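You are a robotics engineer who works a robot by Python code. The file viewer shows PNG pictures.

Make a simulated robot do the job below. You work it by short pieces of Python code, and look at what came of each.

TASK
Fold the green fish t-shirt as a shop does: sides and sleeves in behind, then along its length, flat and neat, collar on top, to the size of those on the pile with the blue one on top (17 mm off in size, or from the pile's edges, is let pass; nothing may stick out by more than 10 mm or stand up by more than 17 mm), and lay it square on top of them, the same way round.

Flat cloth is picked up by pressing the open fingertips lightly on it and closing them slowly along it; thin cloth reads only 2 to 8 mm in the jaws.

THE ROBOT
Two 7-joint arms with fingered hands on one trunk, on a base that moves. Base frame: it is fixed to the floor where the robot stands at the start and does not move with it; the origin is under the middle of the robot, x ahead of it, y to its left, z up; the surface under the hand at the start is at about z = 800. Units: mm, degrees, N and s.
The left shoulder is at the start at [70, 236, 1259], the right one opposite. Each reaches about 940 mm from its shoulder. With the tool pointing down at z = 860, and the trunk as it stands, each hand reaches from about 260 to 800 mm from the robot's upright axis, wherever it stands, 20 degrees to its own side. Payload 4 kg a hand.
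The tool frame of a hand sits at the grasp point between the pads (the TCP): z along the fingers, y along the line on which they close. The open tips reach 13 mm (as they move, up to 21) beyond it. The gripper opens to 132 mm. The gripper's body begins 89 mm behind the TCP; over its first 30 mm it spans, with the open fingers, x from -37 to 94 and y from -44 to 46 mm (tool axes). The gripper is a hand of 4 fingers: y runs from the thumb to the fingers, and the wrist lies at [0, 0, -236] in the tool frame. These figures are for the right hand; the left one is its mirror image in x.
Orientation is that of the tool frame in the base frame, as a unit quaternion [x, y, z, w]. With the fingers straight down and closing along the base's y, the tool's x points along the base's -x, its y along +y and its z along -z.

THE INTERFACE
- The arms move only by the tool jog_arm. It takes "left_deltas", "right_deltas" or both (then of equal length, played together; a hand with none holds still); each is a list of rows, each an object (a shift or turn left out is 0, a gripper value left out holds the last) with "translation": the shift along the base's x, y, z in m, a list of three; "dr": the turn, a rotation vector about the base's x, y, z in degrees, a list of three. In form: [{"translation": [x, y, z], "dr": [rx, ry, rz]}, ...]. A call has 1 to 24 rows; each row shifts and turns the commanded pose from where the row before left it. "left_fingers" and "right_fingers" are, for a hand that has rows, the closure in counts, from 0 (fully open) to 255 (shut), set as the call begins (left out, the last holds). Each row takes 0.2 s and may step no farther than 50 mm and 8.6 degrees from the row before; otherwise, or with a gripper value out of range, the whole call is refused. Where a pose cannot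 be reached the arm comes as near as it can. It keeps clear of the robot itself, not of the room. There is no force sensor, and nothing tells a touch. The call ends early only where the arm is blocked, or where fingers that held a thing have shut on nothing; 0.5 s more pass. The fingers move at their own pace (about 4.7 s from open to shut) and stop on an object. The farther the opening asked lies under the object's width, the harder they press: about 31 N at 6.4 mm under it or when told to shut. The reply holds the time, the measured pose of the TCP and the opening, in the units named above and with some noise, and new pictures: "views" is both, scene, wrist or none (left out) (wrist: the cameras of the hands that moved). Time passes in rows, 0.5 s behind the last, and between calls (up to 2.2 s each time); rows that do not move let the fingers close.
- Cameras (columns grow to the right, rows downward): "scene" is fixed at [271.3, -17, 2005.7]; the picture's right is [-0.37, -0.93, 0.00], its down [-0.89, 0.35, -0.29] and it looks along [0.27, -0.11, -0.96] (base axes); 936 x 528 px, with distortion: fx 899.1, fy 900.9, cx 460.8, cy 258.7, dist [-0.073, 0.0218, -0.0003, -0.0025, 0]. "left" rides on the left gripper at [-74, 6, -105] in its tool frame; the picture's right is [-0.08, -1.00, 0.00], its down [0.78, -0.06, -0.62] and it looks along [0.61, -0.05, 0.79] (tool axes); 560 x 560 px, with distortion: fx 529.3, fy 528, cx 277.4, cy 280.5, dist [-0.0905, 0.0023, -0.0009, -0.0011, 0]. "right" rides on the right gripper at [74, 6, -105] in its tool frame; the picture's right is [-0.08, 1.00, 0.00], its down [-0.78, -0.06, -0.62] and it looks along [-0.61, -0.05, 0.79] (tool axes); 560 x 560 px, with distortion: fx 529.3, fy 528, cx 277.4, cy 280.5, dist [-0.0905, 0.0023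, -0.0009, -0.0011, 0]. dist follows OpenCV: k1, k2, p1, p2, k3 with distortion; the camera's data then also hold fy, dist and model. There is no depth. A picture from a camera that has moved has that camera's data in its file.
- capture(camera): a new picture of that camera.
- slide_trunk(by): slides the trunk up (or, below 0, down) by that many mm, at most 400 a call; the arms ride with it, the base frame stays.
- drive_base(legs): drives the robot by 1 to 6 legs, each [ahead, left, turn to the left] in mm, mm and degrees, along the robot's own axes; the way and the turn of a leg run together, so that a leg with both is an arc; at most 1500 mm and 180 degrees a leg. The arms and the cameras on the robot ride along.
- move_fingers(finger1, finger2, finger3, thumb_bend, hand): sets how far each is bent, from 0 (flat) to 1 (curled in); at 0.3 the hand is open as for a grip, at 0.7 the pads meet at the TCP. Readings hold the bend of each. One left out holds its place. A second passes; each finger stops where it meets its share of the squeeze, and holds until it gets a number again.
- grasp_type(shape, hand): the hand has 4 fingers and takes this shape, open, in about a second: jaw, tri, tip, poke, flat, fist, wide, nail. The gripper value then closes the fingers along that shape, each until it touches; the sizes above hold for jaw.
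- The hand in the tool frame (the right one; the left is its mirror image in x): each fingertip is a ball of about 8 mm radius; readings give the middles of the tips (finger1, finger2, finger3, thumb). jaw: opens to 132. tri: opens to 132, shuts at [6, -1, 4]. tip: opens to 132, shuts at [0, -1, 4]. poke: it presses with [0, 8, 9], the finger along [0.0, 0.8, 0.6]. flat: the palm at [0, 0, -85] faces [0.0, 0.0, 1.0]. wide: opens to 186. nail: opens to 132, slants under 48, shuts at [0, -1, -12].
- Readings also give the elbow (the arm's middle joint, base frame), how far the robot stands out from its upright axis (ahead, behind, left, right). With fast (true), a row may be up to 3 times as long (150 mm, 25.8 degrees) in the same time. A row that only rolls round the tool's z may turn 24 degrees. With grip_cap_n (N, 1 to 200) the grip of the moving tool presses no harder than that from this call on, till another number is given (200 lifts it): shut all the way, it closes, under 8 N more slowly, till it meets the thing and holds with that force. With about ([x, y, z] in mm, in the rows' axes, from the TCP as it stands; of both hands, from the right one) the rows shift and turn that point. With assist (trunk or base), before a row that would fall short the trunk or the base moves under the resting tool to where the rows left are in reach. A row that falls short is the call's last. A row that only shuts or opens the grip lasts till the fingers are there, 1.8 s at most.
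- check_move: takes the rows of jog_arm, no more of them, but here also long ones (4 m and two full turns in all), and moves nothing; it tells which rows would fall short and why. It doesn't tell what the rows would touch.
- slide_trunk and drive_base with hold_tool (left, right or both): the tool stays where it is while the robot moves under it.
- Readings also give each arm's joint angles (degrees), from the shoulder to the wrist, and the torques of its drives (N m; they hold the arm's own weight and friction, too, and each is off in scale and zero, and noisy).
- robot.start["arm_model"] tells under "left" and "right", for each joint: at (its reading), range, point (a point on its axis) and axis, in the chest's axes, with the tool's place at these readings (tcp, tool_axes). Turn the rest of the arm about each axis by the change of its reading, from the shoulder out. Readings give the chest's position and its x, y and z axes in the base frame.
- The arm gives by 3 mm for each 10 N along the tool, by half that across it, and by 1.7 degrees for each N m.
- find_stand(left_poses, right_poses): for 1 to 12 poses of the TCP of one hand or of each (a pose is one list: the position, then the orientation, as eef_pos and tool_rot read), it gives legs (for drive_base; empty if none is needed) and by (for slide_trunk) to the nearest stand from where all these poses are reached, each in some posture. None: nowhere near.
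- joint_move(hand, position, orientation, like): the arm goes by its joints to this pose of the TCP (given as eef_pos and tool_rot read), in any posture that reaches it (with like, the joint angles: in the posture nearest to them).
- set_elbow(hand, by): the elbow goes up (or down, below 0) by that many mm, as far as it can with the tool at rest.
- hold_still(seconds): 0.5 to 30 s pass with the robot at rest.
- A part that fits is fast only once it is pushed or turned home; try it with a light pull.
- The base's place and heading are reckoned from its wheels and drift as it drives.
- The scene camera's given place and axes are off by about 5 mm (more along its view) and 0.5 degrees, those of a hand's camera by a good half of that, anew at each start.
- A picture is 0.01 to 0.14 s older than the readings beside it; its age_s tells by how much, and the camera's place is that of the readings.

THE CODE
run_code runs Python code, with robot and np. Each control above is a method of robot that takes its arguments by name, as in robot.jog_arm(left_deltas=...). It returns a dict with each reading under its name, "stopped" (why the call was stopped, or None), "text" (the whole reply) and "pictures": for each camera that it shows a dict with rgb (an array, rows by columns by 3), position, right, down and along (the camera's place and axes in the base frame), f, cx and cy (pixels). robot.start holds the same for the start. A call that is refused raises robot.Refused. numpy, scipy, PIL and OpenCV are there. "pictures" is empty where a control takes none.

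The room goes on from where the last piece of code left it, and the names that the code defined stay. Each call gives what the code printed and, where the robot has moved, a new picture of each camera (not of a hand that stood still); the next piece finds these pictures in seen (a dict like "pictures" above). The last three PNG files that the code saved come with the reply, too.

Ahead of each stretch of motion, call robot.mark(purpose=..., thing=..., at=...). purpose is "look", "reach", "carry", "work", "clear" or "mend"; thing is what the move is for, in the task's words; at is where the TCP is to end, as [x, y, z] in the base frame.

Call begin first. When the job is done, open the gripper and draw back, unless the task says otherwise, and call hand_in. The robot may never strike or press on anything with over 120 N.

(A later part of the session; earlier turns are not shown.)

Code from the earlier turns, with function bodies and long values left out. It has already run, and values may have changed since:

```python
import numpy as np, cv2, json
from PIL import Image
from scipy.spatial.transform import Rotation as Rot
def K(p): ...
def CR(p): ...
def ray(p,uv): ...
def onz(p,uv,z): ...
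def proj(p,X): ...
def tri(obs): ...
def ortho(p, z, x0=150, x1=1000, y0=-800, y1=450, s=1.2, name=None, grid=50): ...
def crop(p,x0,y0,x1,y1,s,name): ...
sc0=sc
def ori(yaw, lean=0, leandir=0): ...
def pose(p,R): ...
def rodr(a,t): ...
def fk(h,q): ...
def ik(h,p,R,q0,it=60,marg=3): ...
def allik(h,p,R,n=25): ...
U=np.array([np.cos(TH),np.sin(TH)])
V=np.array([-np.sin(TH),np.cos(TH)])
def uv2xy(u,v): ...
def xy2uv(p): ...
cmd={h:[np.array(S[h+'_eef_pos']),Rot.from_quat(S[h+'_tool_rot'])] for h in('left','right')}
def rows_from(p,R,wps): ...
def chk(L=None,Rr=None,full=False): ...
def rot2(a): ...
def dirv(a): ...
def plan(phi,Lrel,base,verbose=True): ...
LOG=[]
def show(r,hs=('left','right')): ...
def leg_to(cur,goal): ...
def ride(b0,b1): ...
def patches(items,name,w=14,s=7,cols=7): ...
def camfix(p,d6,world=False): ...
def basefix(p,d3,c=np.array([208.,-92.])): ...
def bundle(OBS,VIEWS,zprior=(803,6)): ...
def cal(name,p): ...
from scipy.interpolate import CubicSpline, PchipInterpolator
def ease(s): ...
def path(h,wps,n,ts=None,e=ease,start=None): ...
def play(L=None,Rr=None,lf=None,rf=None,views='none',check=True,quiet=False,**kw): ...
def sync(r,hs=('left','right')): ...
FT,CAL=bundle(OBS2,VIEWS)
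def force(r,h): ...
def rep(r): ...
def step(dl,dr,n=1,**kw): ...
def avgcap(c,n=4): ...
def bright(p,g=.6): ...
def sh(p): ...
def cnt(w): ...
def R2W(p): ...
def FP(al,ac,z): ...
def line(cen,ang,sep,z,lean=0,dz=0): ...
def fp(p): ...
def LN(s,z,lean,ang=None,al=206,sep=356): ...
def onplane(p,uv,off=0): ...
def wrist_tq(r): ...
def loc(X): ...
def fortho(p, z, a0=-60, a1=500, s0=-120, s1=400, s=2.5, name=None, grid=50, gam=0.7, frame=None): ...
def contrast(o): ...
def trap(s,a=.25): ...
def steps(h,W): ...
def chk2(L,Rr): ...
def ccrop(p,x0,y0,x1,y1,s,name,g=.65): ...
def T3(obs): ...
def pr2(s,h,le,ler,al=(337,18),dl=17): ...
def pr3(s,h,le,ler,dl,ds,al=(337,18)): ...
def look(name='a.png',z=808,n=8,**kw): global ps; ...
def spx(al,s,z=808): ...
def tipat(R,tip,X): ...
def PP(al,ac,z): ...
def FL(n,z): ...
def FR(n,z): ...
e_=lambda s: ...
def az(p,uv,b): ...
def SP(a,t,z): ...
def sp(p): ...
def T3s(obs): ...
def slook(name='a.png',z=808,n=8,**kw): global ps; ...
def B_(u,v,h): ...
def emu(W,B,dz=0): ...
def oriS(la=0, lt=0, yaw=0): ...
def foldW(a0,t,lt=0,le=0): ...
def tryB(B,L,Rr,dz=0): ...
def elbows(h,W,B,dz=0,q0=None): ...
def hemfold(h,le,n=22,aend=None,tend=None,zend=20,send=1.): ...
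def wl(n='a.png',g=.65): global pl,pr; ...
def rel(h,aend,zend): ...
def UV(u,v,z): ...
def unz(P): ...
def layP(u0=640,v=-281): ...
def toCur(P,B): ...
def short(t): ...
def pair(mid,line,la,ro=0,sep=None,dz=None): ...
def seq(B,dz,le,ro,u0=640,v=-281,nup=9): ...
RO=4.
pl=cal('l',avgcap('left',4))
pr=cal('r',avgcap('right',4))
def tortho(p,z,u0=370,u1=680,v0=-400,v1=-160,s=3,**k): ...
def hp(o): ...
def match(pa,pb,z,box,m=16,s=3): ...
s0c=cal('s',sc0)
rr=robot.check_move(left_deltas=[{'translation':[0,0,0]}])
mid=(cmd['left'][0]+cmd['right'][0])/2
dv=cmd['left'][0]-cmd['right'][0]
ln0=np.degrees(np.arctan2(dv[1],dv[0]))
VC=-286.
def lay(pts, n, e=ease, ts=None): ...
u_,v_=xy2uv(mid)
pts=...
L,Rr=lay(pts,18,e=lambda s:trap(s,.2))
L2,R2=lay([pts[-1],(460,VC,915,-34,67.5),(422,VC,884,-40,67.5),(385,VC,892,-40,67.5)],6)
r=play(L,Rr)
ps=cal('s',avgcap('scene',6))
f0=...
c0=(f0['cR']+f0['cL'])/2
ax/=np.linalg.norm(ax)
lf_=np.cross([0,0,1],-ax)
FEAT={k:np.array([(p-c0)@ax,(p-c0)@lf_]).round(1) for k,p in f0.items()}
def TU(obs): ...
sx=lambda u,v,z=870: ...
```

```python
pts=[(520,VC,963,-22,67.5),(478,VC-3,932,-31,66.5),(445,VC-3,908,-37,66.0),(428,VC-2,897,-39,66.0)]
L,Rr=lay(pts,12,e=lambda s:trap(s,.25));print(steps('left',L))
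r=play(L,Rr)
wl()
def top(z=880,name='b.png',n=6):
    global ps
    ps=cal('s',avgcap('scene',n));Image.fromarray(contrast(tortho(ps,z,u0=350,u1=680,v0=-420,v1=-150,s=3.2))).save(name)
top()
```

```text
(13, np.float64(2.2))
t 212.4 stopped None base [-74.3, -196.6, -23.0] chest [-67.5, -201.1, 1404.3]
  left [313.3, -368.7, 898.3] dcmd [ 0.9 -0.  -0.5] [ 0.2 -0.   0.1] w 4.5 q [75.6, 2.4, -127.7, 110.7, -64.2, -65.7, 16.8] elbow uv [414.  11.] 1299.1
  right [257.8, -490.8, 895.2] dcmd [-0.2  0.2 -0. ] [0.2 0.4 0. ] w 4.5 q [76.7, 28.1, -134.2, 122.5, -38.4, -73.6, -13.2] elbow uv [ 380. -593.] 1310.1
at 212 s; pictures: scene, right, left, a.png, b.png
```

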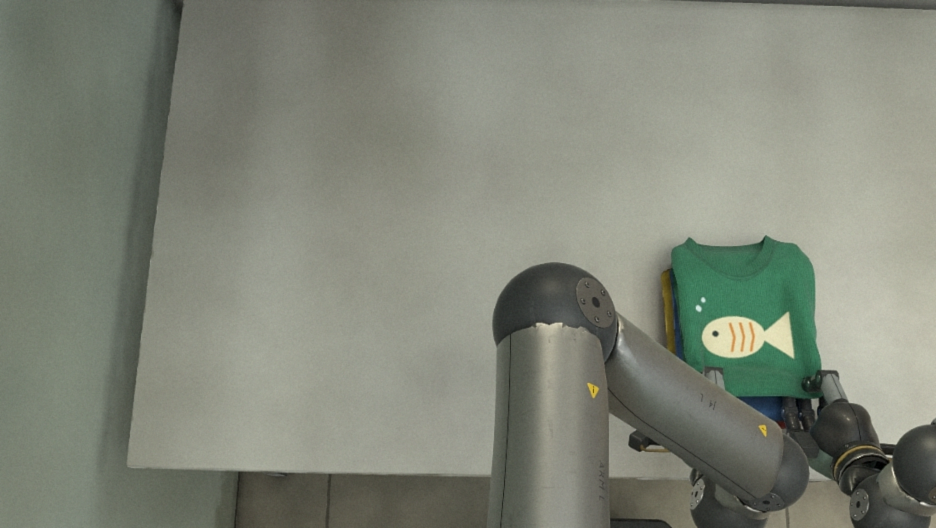

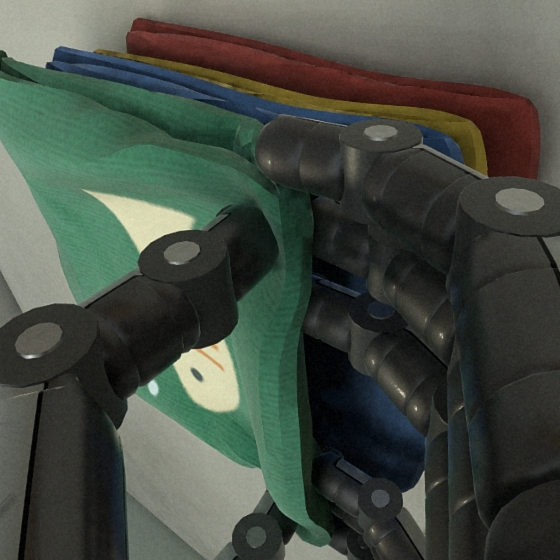

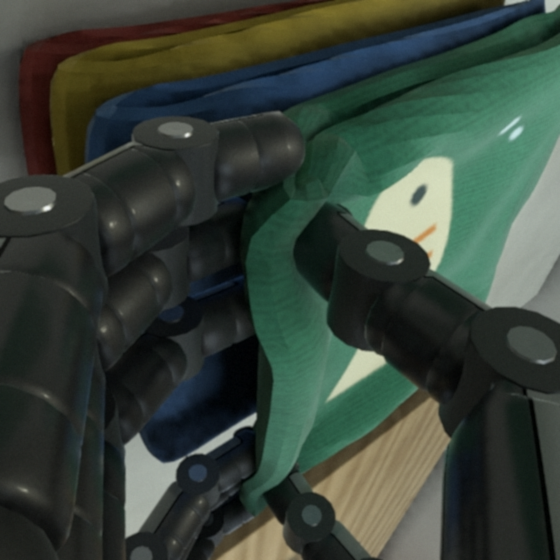

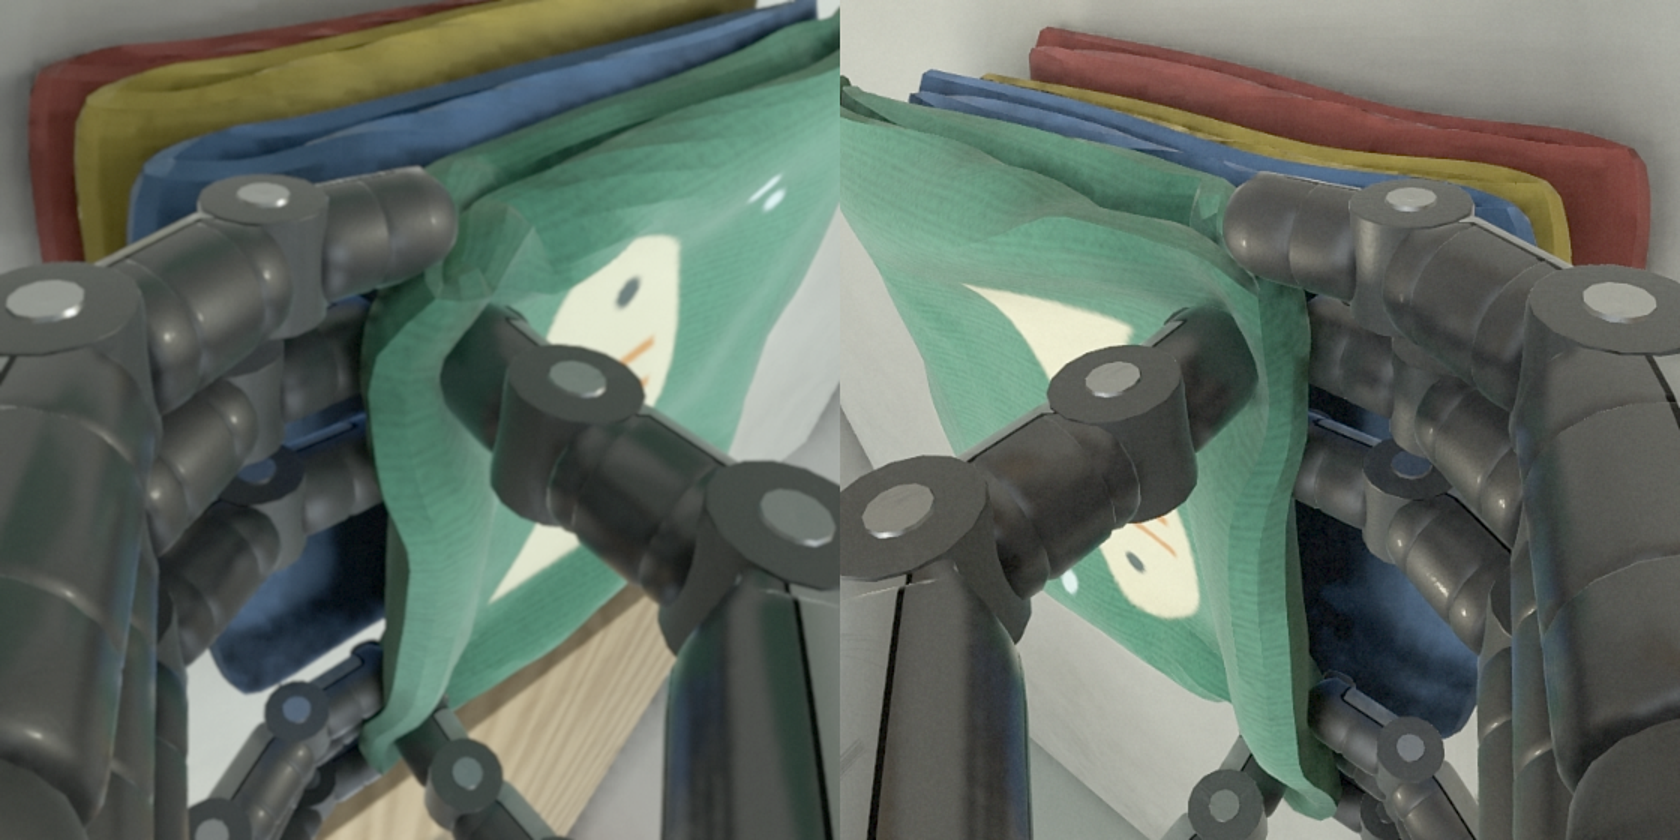

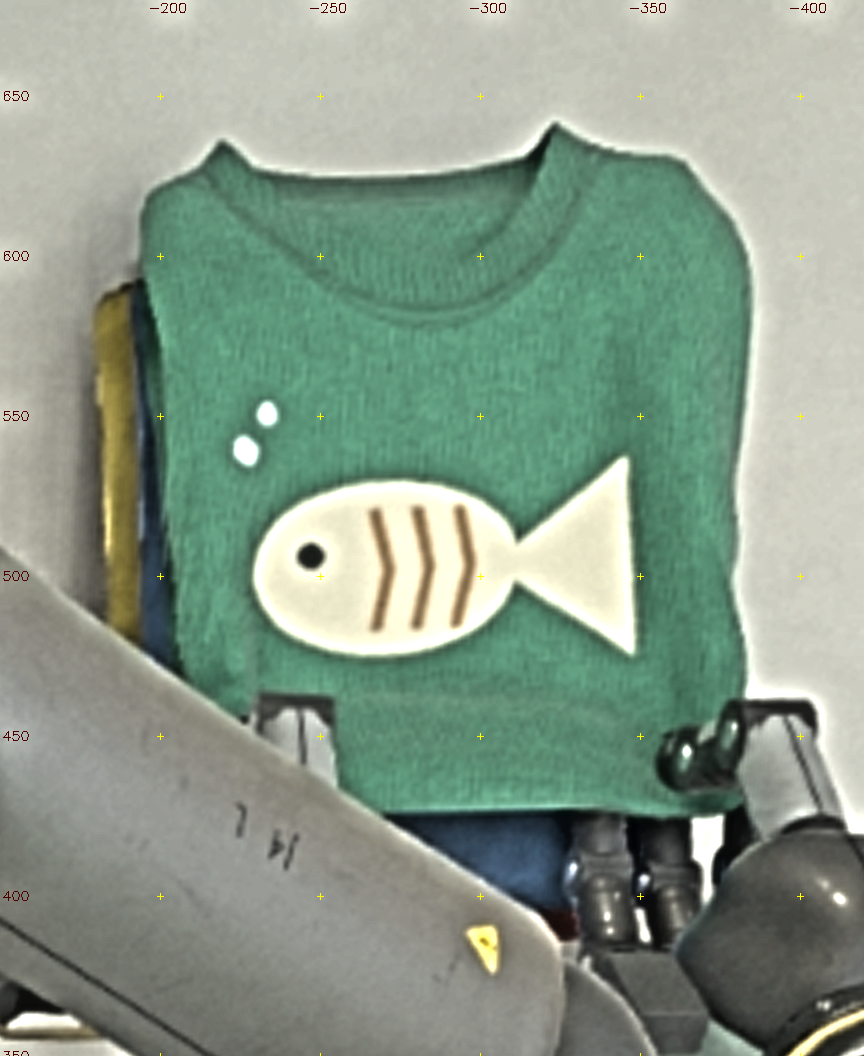

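```python
s8=lambda px,py,z=880:sx(680-py/3.2,-150-px/3.2,z)
print('eye',TU([(ps,s8(311,556)),(pl,(419,195)),(pr,(197,375))]))
print('tail',TU([(ps,s8(627,456)),(pr,(82,190))]),'tail2',TU([(ps,s8(636,656)),(pl,(327,402))]))
print('b2',TU([(ps,s8(246,451)),(pl,(511,127))]),'b1',TU([(ps,s8(267,414)),(pl,(517,133)),(pr,(154,388))]))
print('nose mid',TU([(ps,s8(450,810)),(pl,(262,365))]),TU([(ps,s8(480,810)),(pr,(303,350))]))
for nm,p,uvs,z in(('blue L',pl,((100,105),(300,68),(540,10)),853),('green L',pl,((330,90),(430,55),(540,18)),866),('blue R',pr,((58,47),(230,95),(440,128)),848),('green R',pr,((10,58),(130,85),(240,118)),866)):
    print(nm,[xy2uv(onz(p,uv,z)).round(0).tolist() for uv in uvs])
ccrop(pr,0,0,300,220,4.5,'a.png');ccrop(pl,260,0,560,220,4.5,'b.png')
```

```text
eye ([504.6, -245.1], np.float64(883.7), [1.3, 1.7, 2.5])
tail ([533.7, -340.4], np.float64(890.2), [2.0, 2.0]) tail2 ([474.1, -344.8], np.float64(889.0), [1.0, 1.0])
b2 ([535.6, -222.8], np.float64(894.1), [0.2, 0.2]) b1 ([540.4, -225.5], np.float64(893.5), [7.5, 1.4, 8.5])
nose mid ([430.7, -285.3], np.float64(888.9), [5.7, 5.7]) ([430.4, -301.0], np.float64(882.9), [4.3, 4.3])
blue L [[411.0, -199.0], [474.0, -204.0], [614.0, -207.0]]
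green L [[474.0, -206.0], [519.0, -205.0], [588.0, -202.0]]
blue R [[592.0, -377.0], [486.0, -368.0], [409.0, -370.0]]
green R [[605.0, -377.0], [517.0, -374.0], [465.0, -370.0]]
at 212 s; pictures: a.png, b.png
```

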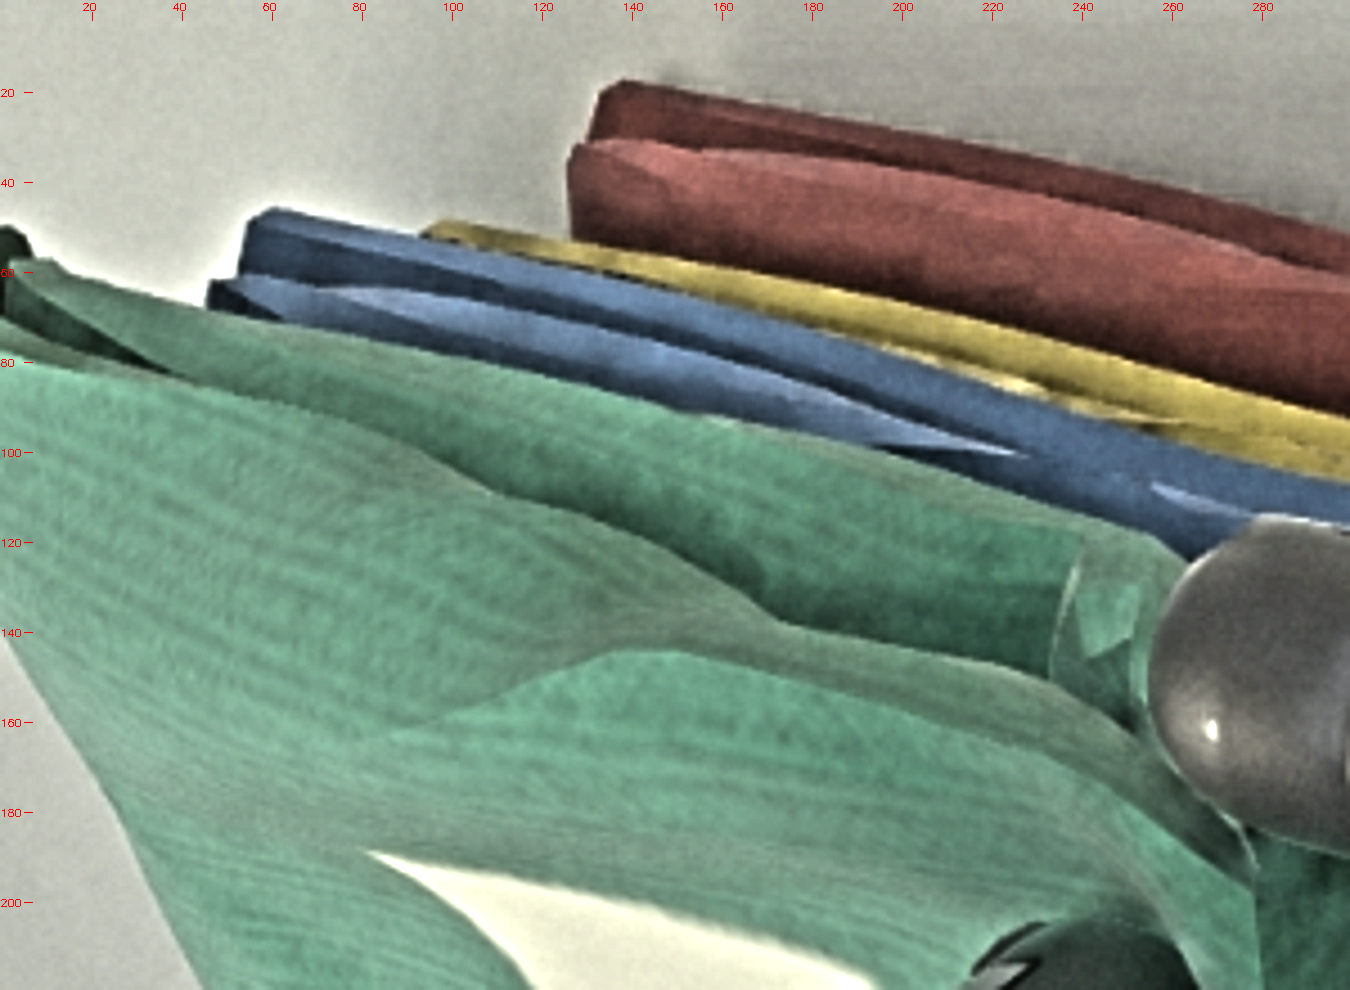

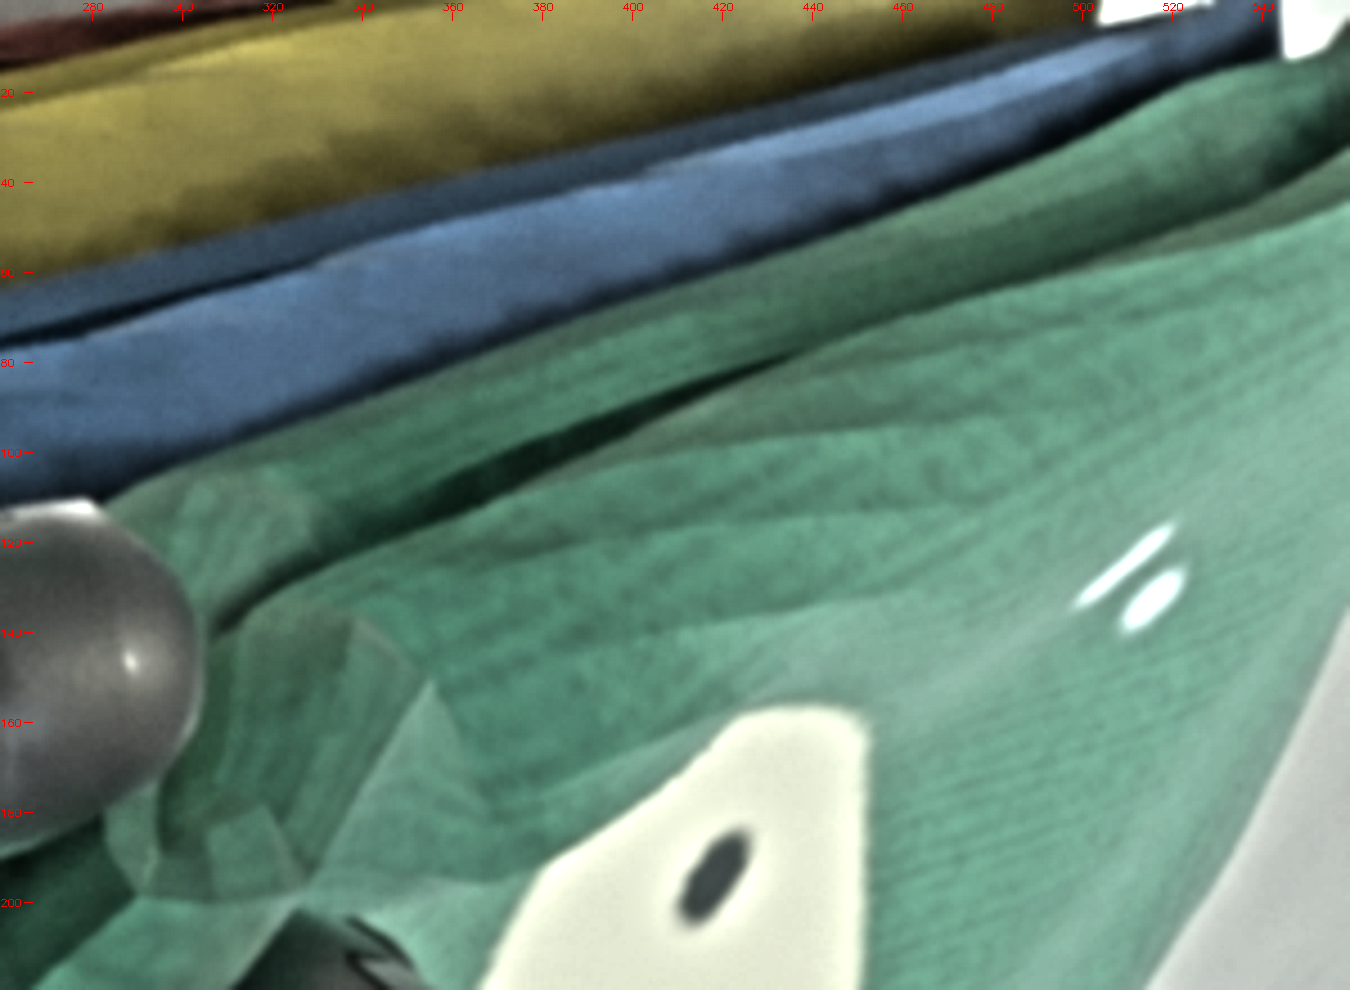

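```python
for le in(-42,-46,-50,-55):
    pts=[(428,VC-2,897,-39,66.0),(403,VC,885,le,67.0)]
    L,Rr=lay(pts,6);L2,R2=lay([pts[-1],(394,VC,886,le,67),(375,VC,889,le,67),(355,VC,896,le+2,67),(345,VC,925,le+8,67)],8)
    print(le,short(chk2(L+L2,Rr+R2))[:300])
```

```text
-42 every row is in reach
-46 every row is in reach
-50 every row is in reach
-55 every row is in reach
at 212 s; pictures: scene
```

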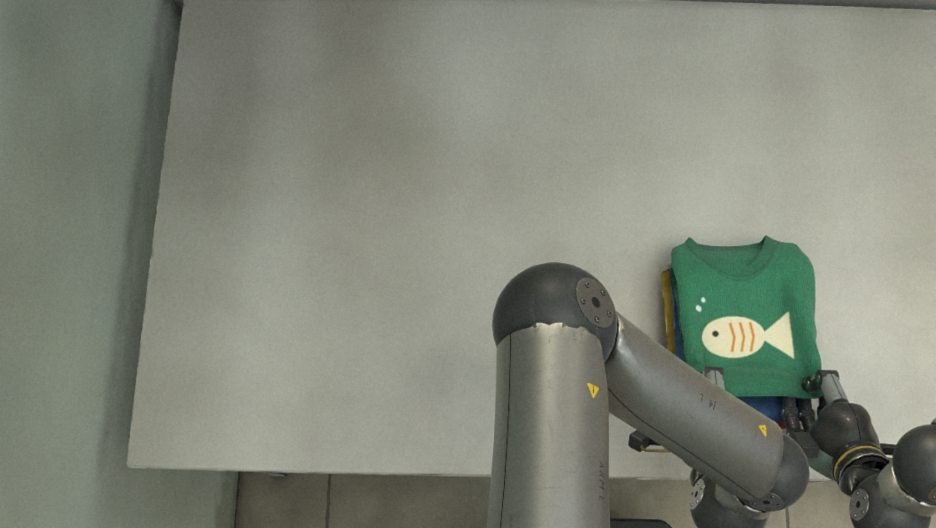

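```python
r=LOG[-1];Rt=Rot.from_quat(r['right_tool_rot']);pt=np.array(r['right_eef_pos'])
def tool_at(uv,x):
    o=Rt.inv().apply(np.array(pr['position'])-pt);d=Rt.inv().apply(ray(pr,uv));return (o+d*(x-o[0])/d[0]).round(1)
for nm,uv,x in(('tip',(282,148),23),('dip',(378,131),31.5),('dip rim',(421,133),31.5),('pip',(520,201),33),('pip rim',(457,198),33),('thumb dip',(181,252),9),('thumb pip',(38,341),11),('nose top',(300,220),0)):
    print(nm,tool_at(uv,x))
for le in(-60,-66,-72):
    pts=[(428,VC-2,897,-39,66.0),(403,VC,888,le,67.0)]
    L,Rr=lay(pts,8);L2,R2=lay([pts[-1],(394,VC,888,le,67),(375,VC,889,le,67),(355,VC,896,le+2,67),(345,VC,925,le+8,67)],8)
    print(le,short(chk2(L+L2,Rr+R2))[:300])
```

```text
tip [23.   0.3  4.9]
dip [31.5 19.7 -9.3]
dip rim [ 31.5  27.6 -11.5]
pip [ 33.   35.7 -41.3]
pip rim [ 33.   26.9 -39.4]
thumb dip [  9.  -22.8 -13.8]
thumb pip [ 11.  -44.4 -41.8]
nose top [ 0.   3.3 10.5]
-60 every row is in reach
-66 every row is in reach
-72 every row is in reach
at 212 s; pictures: scene
```

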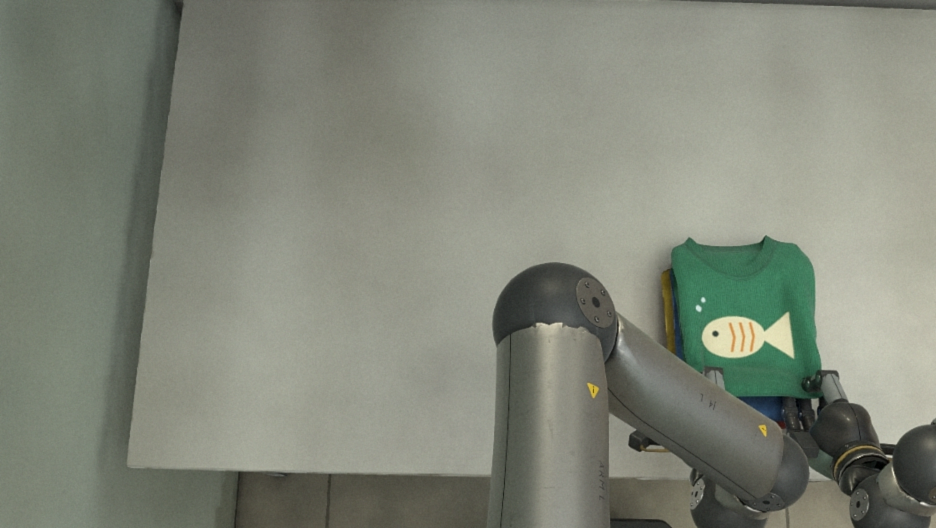

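```python
for le in(-74,-80):
    pts=[(428,VC-2,897,-39,66.0),(420,VC-1,896,le+8,66.5),(403,VC,887,le,67.0)]
    L,Rr=lay(pts,12,ts=[0,.55,1],e=lambda s:trap(s,.2));L2,R2=lay([pts[-1],(394,VC,888,le,67),(375,VC,890,le,67),(355,VC,896,le+2,67),(345,VC,925,le+8,67)],8)
    print(le,steps('left',L),short(chk2(L+L2,Rr+R2))[:300])
le=-74;pts=[(428,VC-2,897,-39,66.0),(420,VC-1,896,le+8,66.5),(403,VC,887,le,67.0)]
L,Rr=lay(pts,12,ts=[0,.55,1],e=lambda s:trap(s,.2))
r=play(L,Rr)
wl();top()
```

```text
-74 (5, np.float64(6.0)) left hand X: row 16 (row 16: joint 3, 6 at its end; short by 7.0 mm and 0.0 degrees; other posture)
-80 (5, np.float64(7.5)) left hand X: row 11, 14, 15, 16 (row 11: joint 3, 6 at its end; short by 4.0 mm and 1.0 degrees; other posture)
t 217.7 stopped None base [-74.3, -196.6, -23.0] chest [-69.7, -200.0, 1404.6]
  left [289.3, -356.9, 889.3] dcmd [ 0.3 -0.1  0.5] [0.  0.  0.2] w 3.8 q [52.3, -0.1, -134.7, 94.5, -57.0, -115.3, 11.6] elbow uv [343.  -1.] 1175.0
  right [236.4, -479.1, 886.0] dcmd [-0.3  1.   0.8] [-0.   0.2 -0.1] w 2.7 q [0.6, 31.4, -87.9, 98.7, 81.7, -16.2, -158.8] elbow uv [  81. -601.] 1092.1
at 218 s; pictures: scene, right, left, a.png, b.png
```

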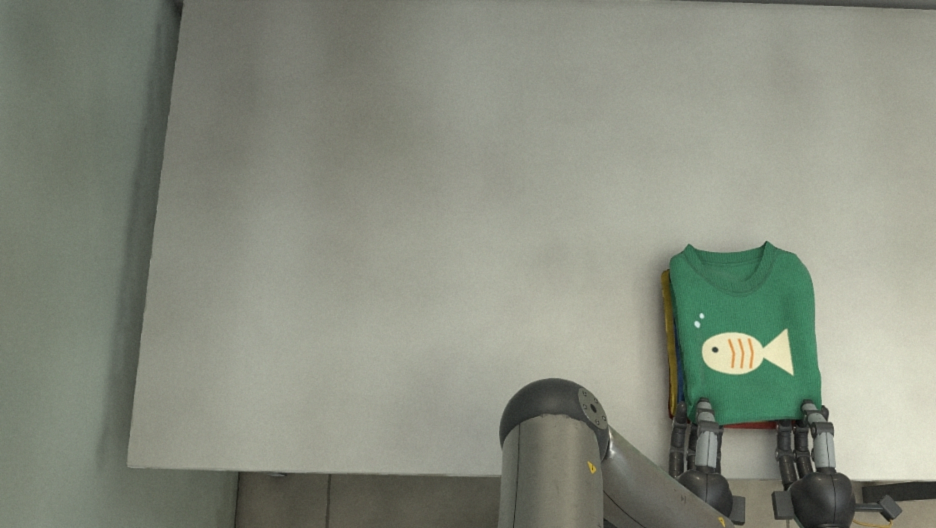

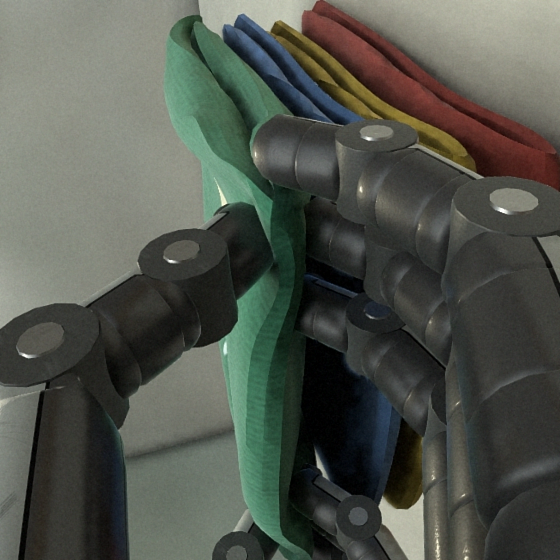

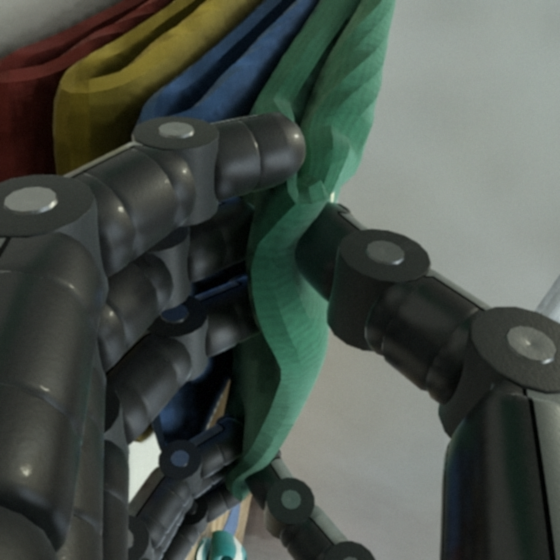

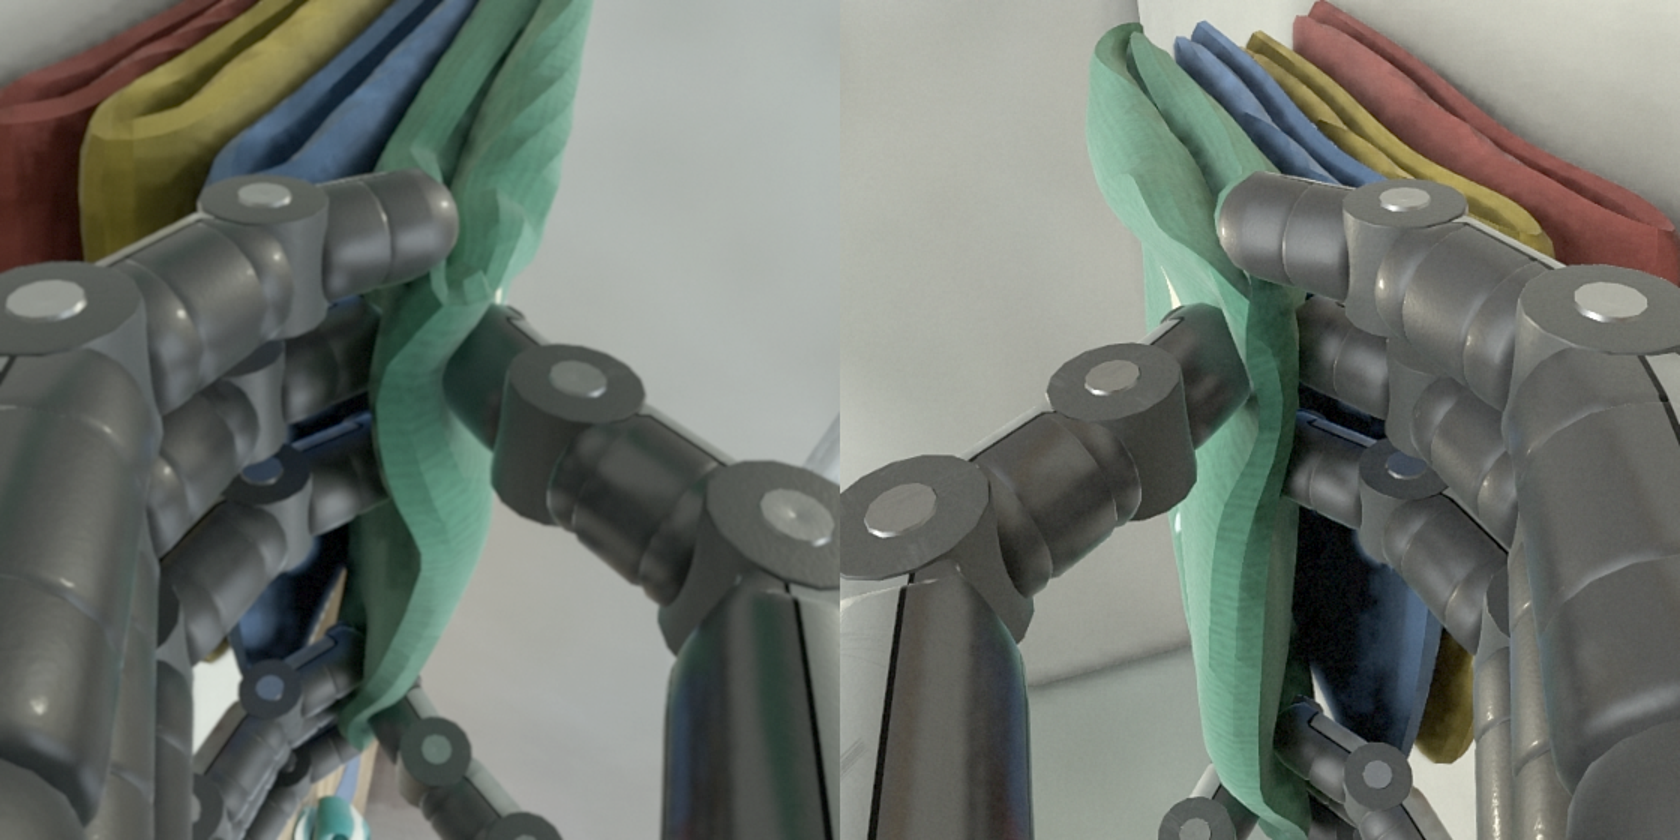

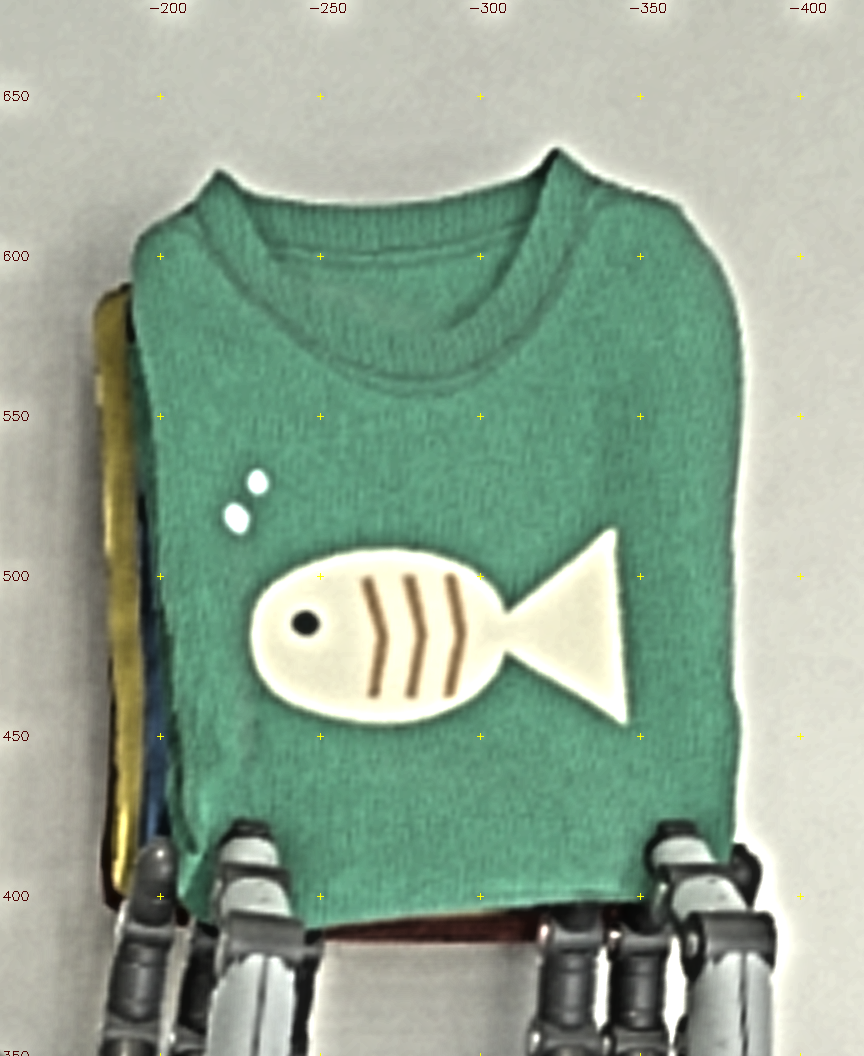

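```python
PS_before=ps
pts=[(403,VC,887,-74,67.0),(415,VC+3.5,887,-66,65.0)]
L,Rr=lay(pts,6)
robot.mark(purpose='mend',thing='green fish t-shirt',at=L[-1][0].round().tolist())
r=play(L,Rr)
wl();top()
```

```text
t 219.6 stopped None base [-74.3, -196.6, -23.0] chest [-69.8, -199.9, 1405.0]
  left [304.0, -358.9, 889.2] dcmd [0.4 0.2 0.5] [-0.   0.  -0.1] w 3.8 q [58.8, 1.1, -134.7, 100.4, -60.5, -104.9, 14.4] elbow uv [368.   6.] 1205.9
  right [246.7, -479.5, 886.2] dcmd [-0.3  1.   1. ] [0.1 0.  0. ] w 2.7 q [-4.4, 31.0, -77.1, 105.6, 73.8, -22.9, -164.5] elbow uv [  60. -599.] 1092.1
at 220 s; pictures: scene, right, left, a.png, b.png
```

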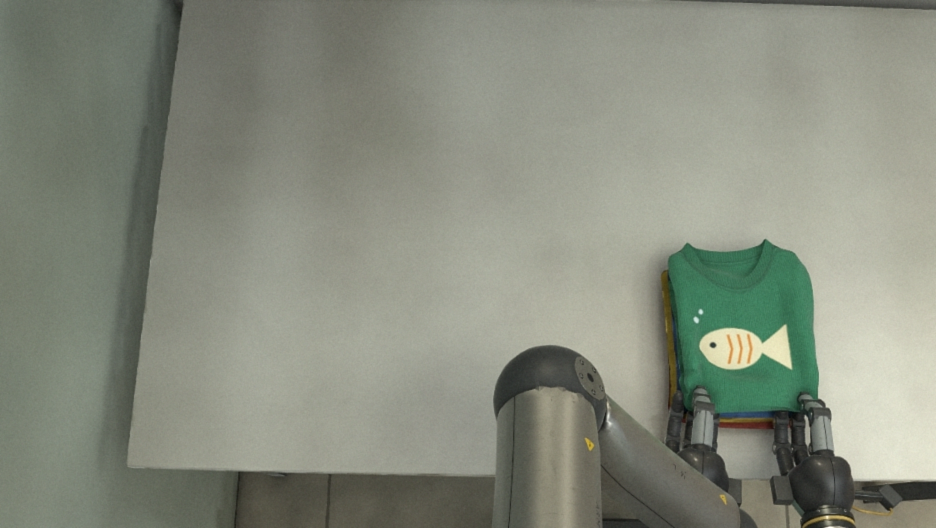

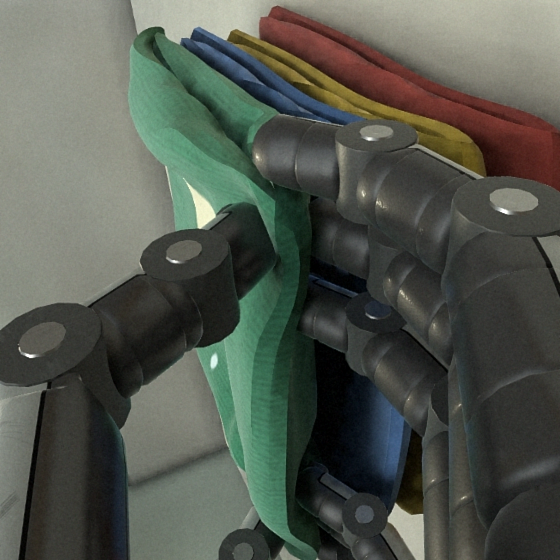

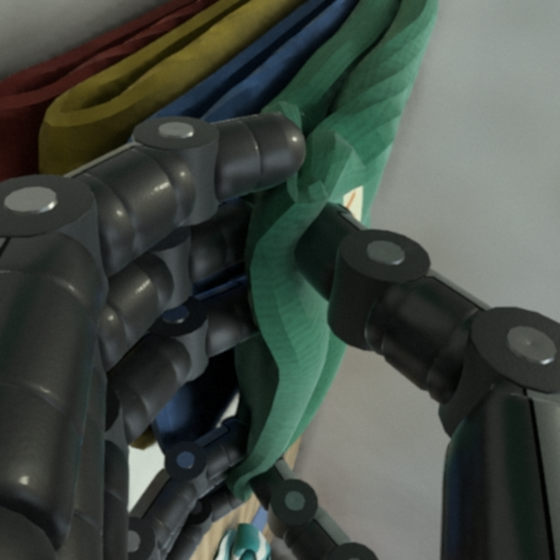

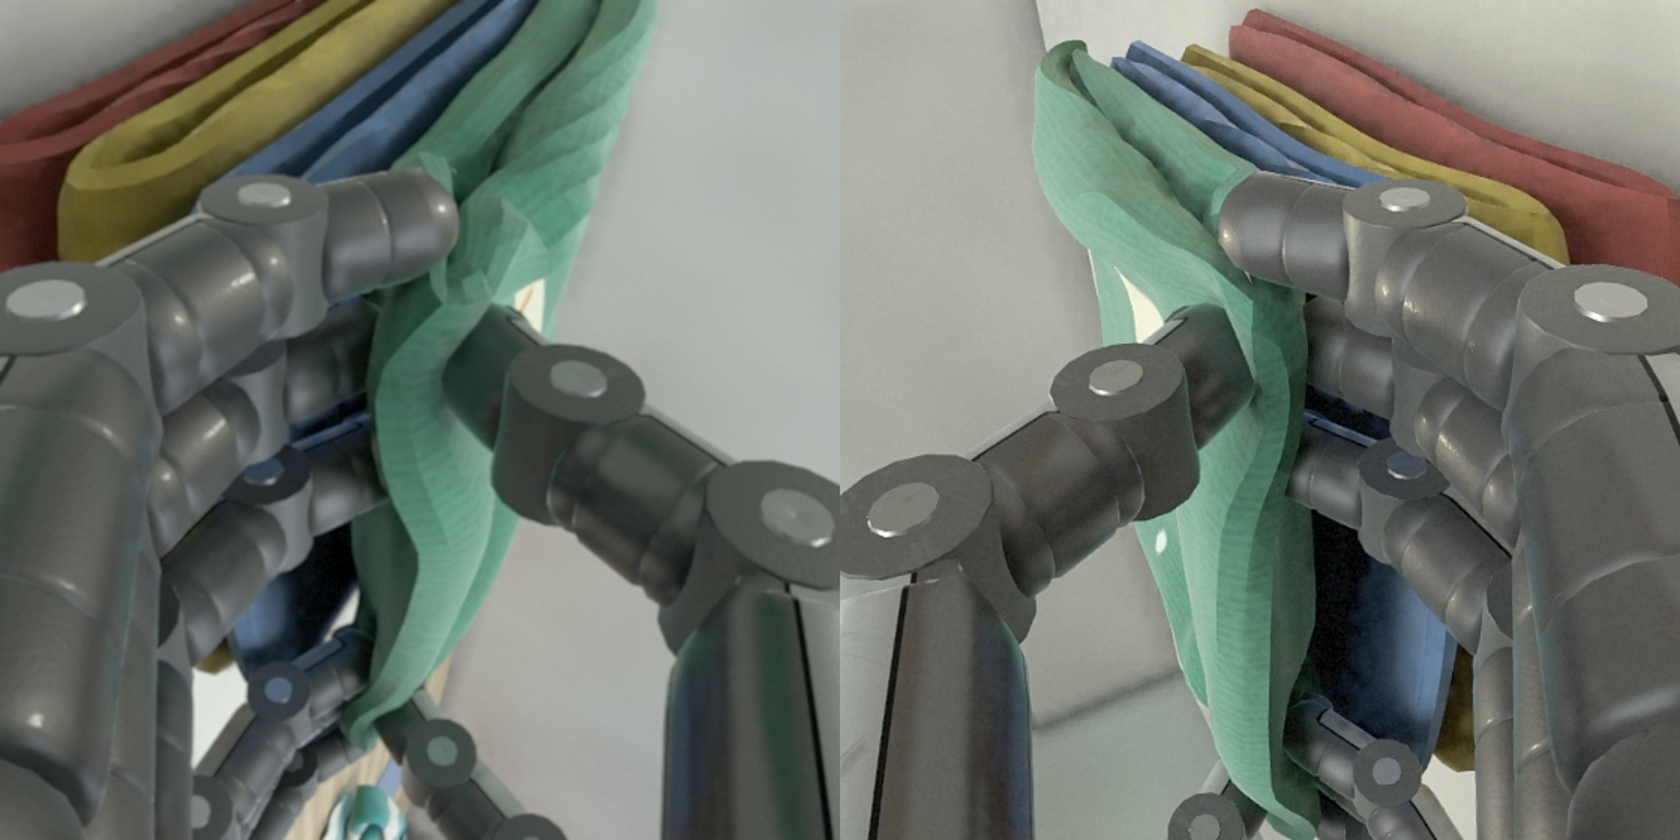

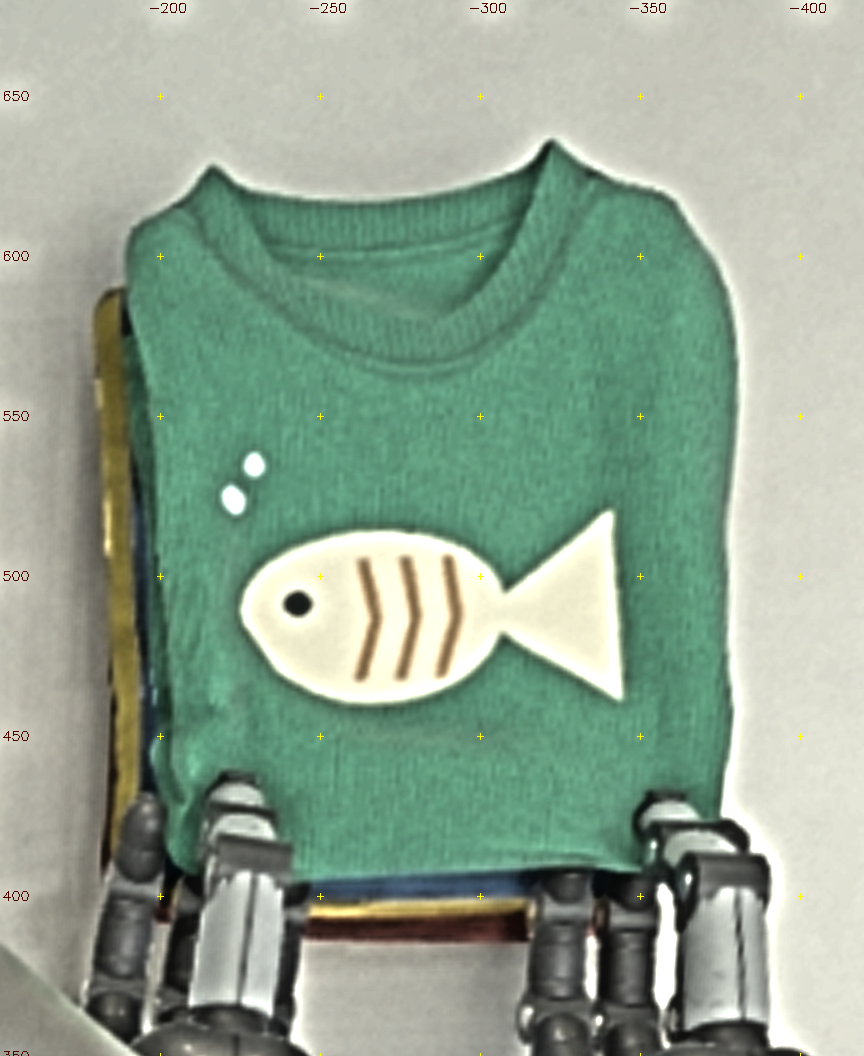

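```python
def raw(p,x0=655,y0=370,x1=830,y1=440,s=8): return np.array(Image.fromarray(bright(p,.65)['rgb'][y0:y1,x0:x1]).resize(((x1-x0)*s,(y1-y0)*s),Image.BICUBIC))
Image.fromarray(np.vstack([raw(sc0),raw(PS_before),raw(ps)])).save('a.png')
Image.fromarray(np.hstack([raw(p,655,235,715,430,6) for p in(sc0,PS_before,ps)])).save('b.png')
```

```text
at 220 s; pictures: a.png, b.png
```

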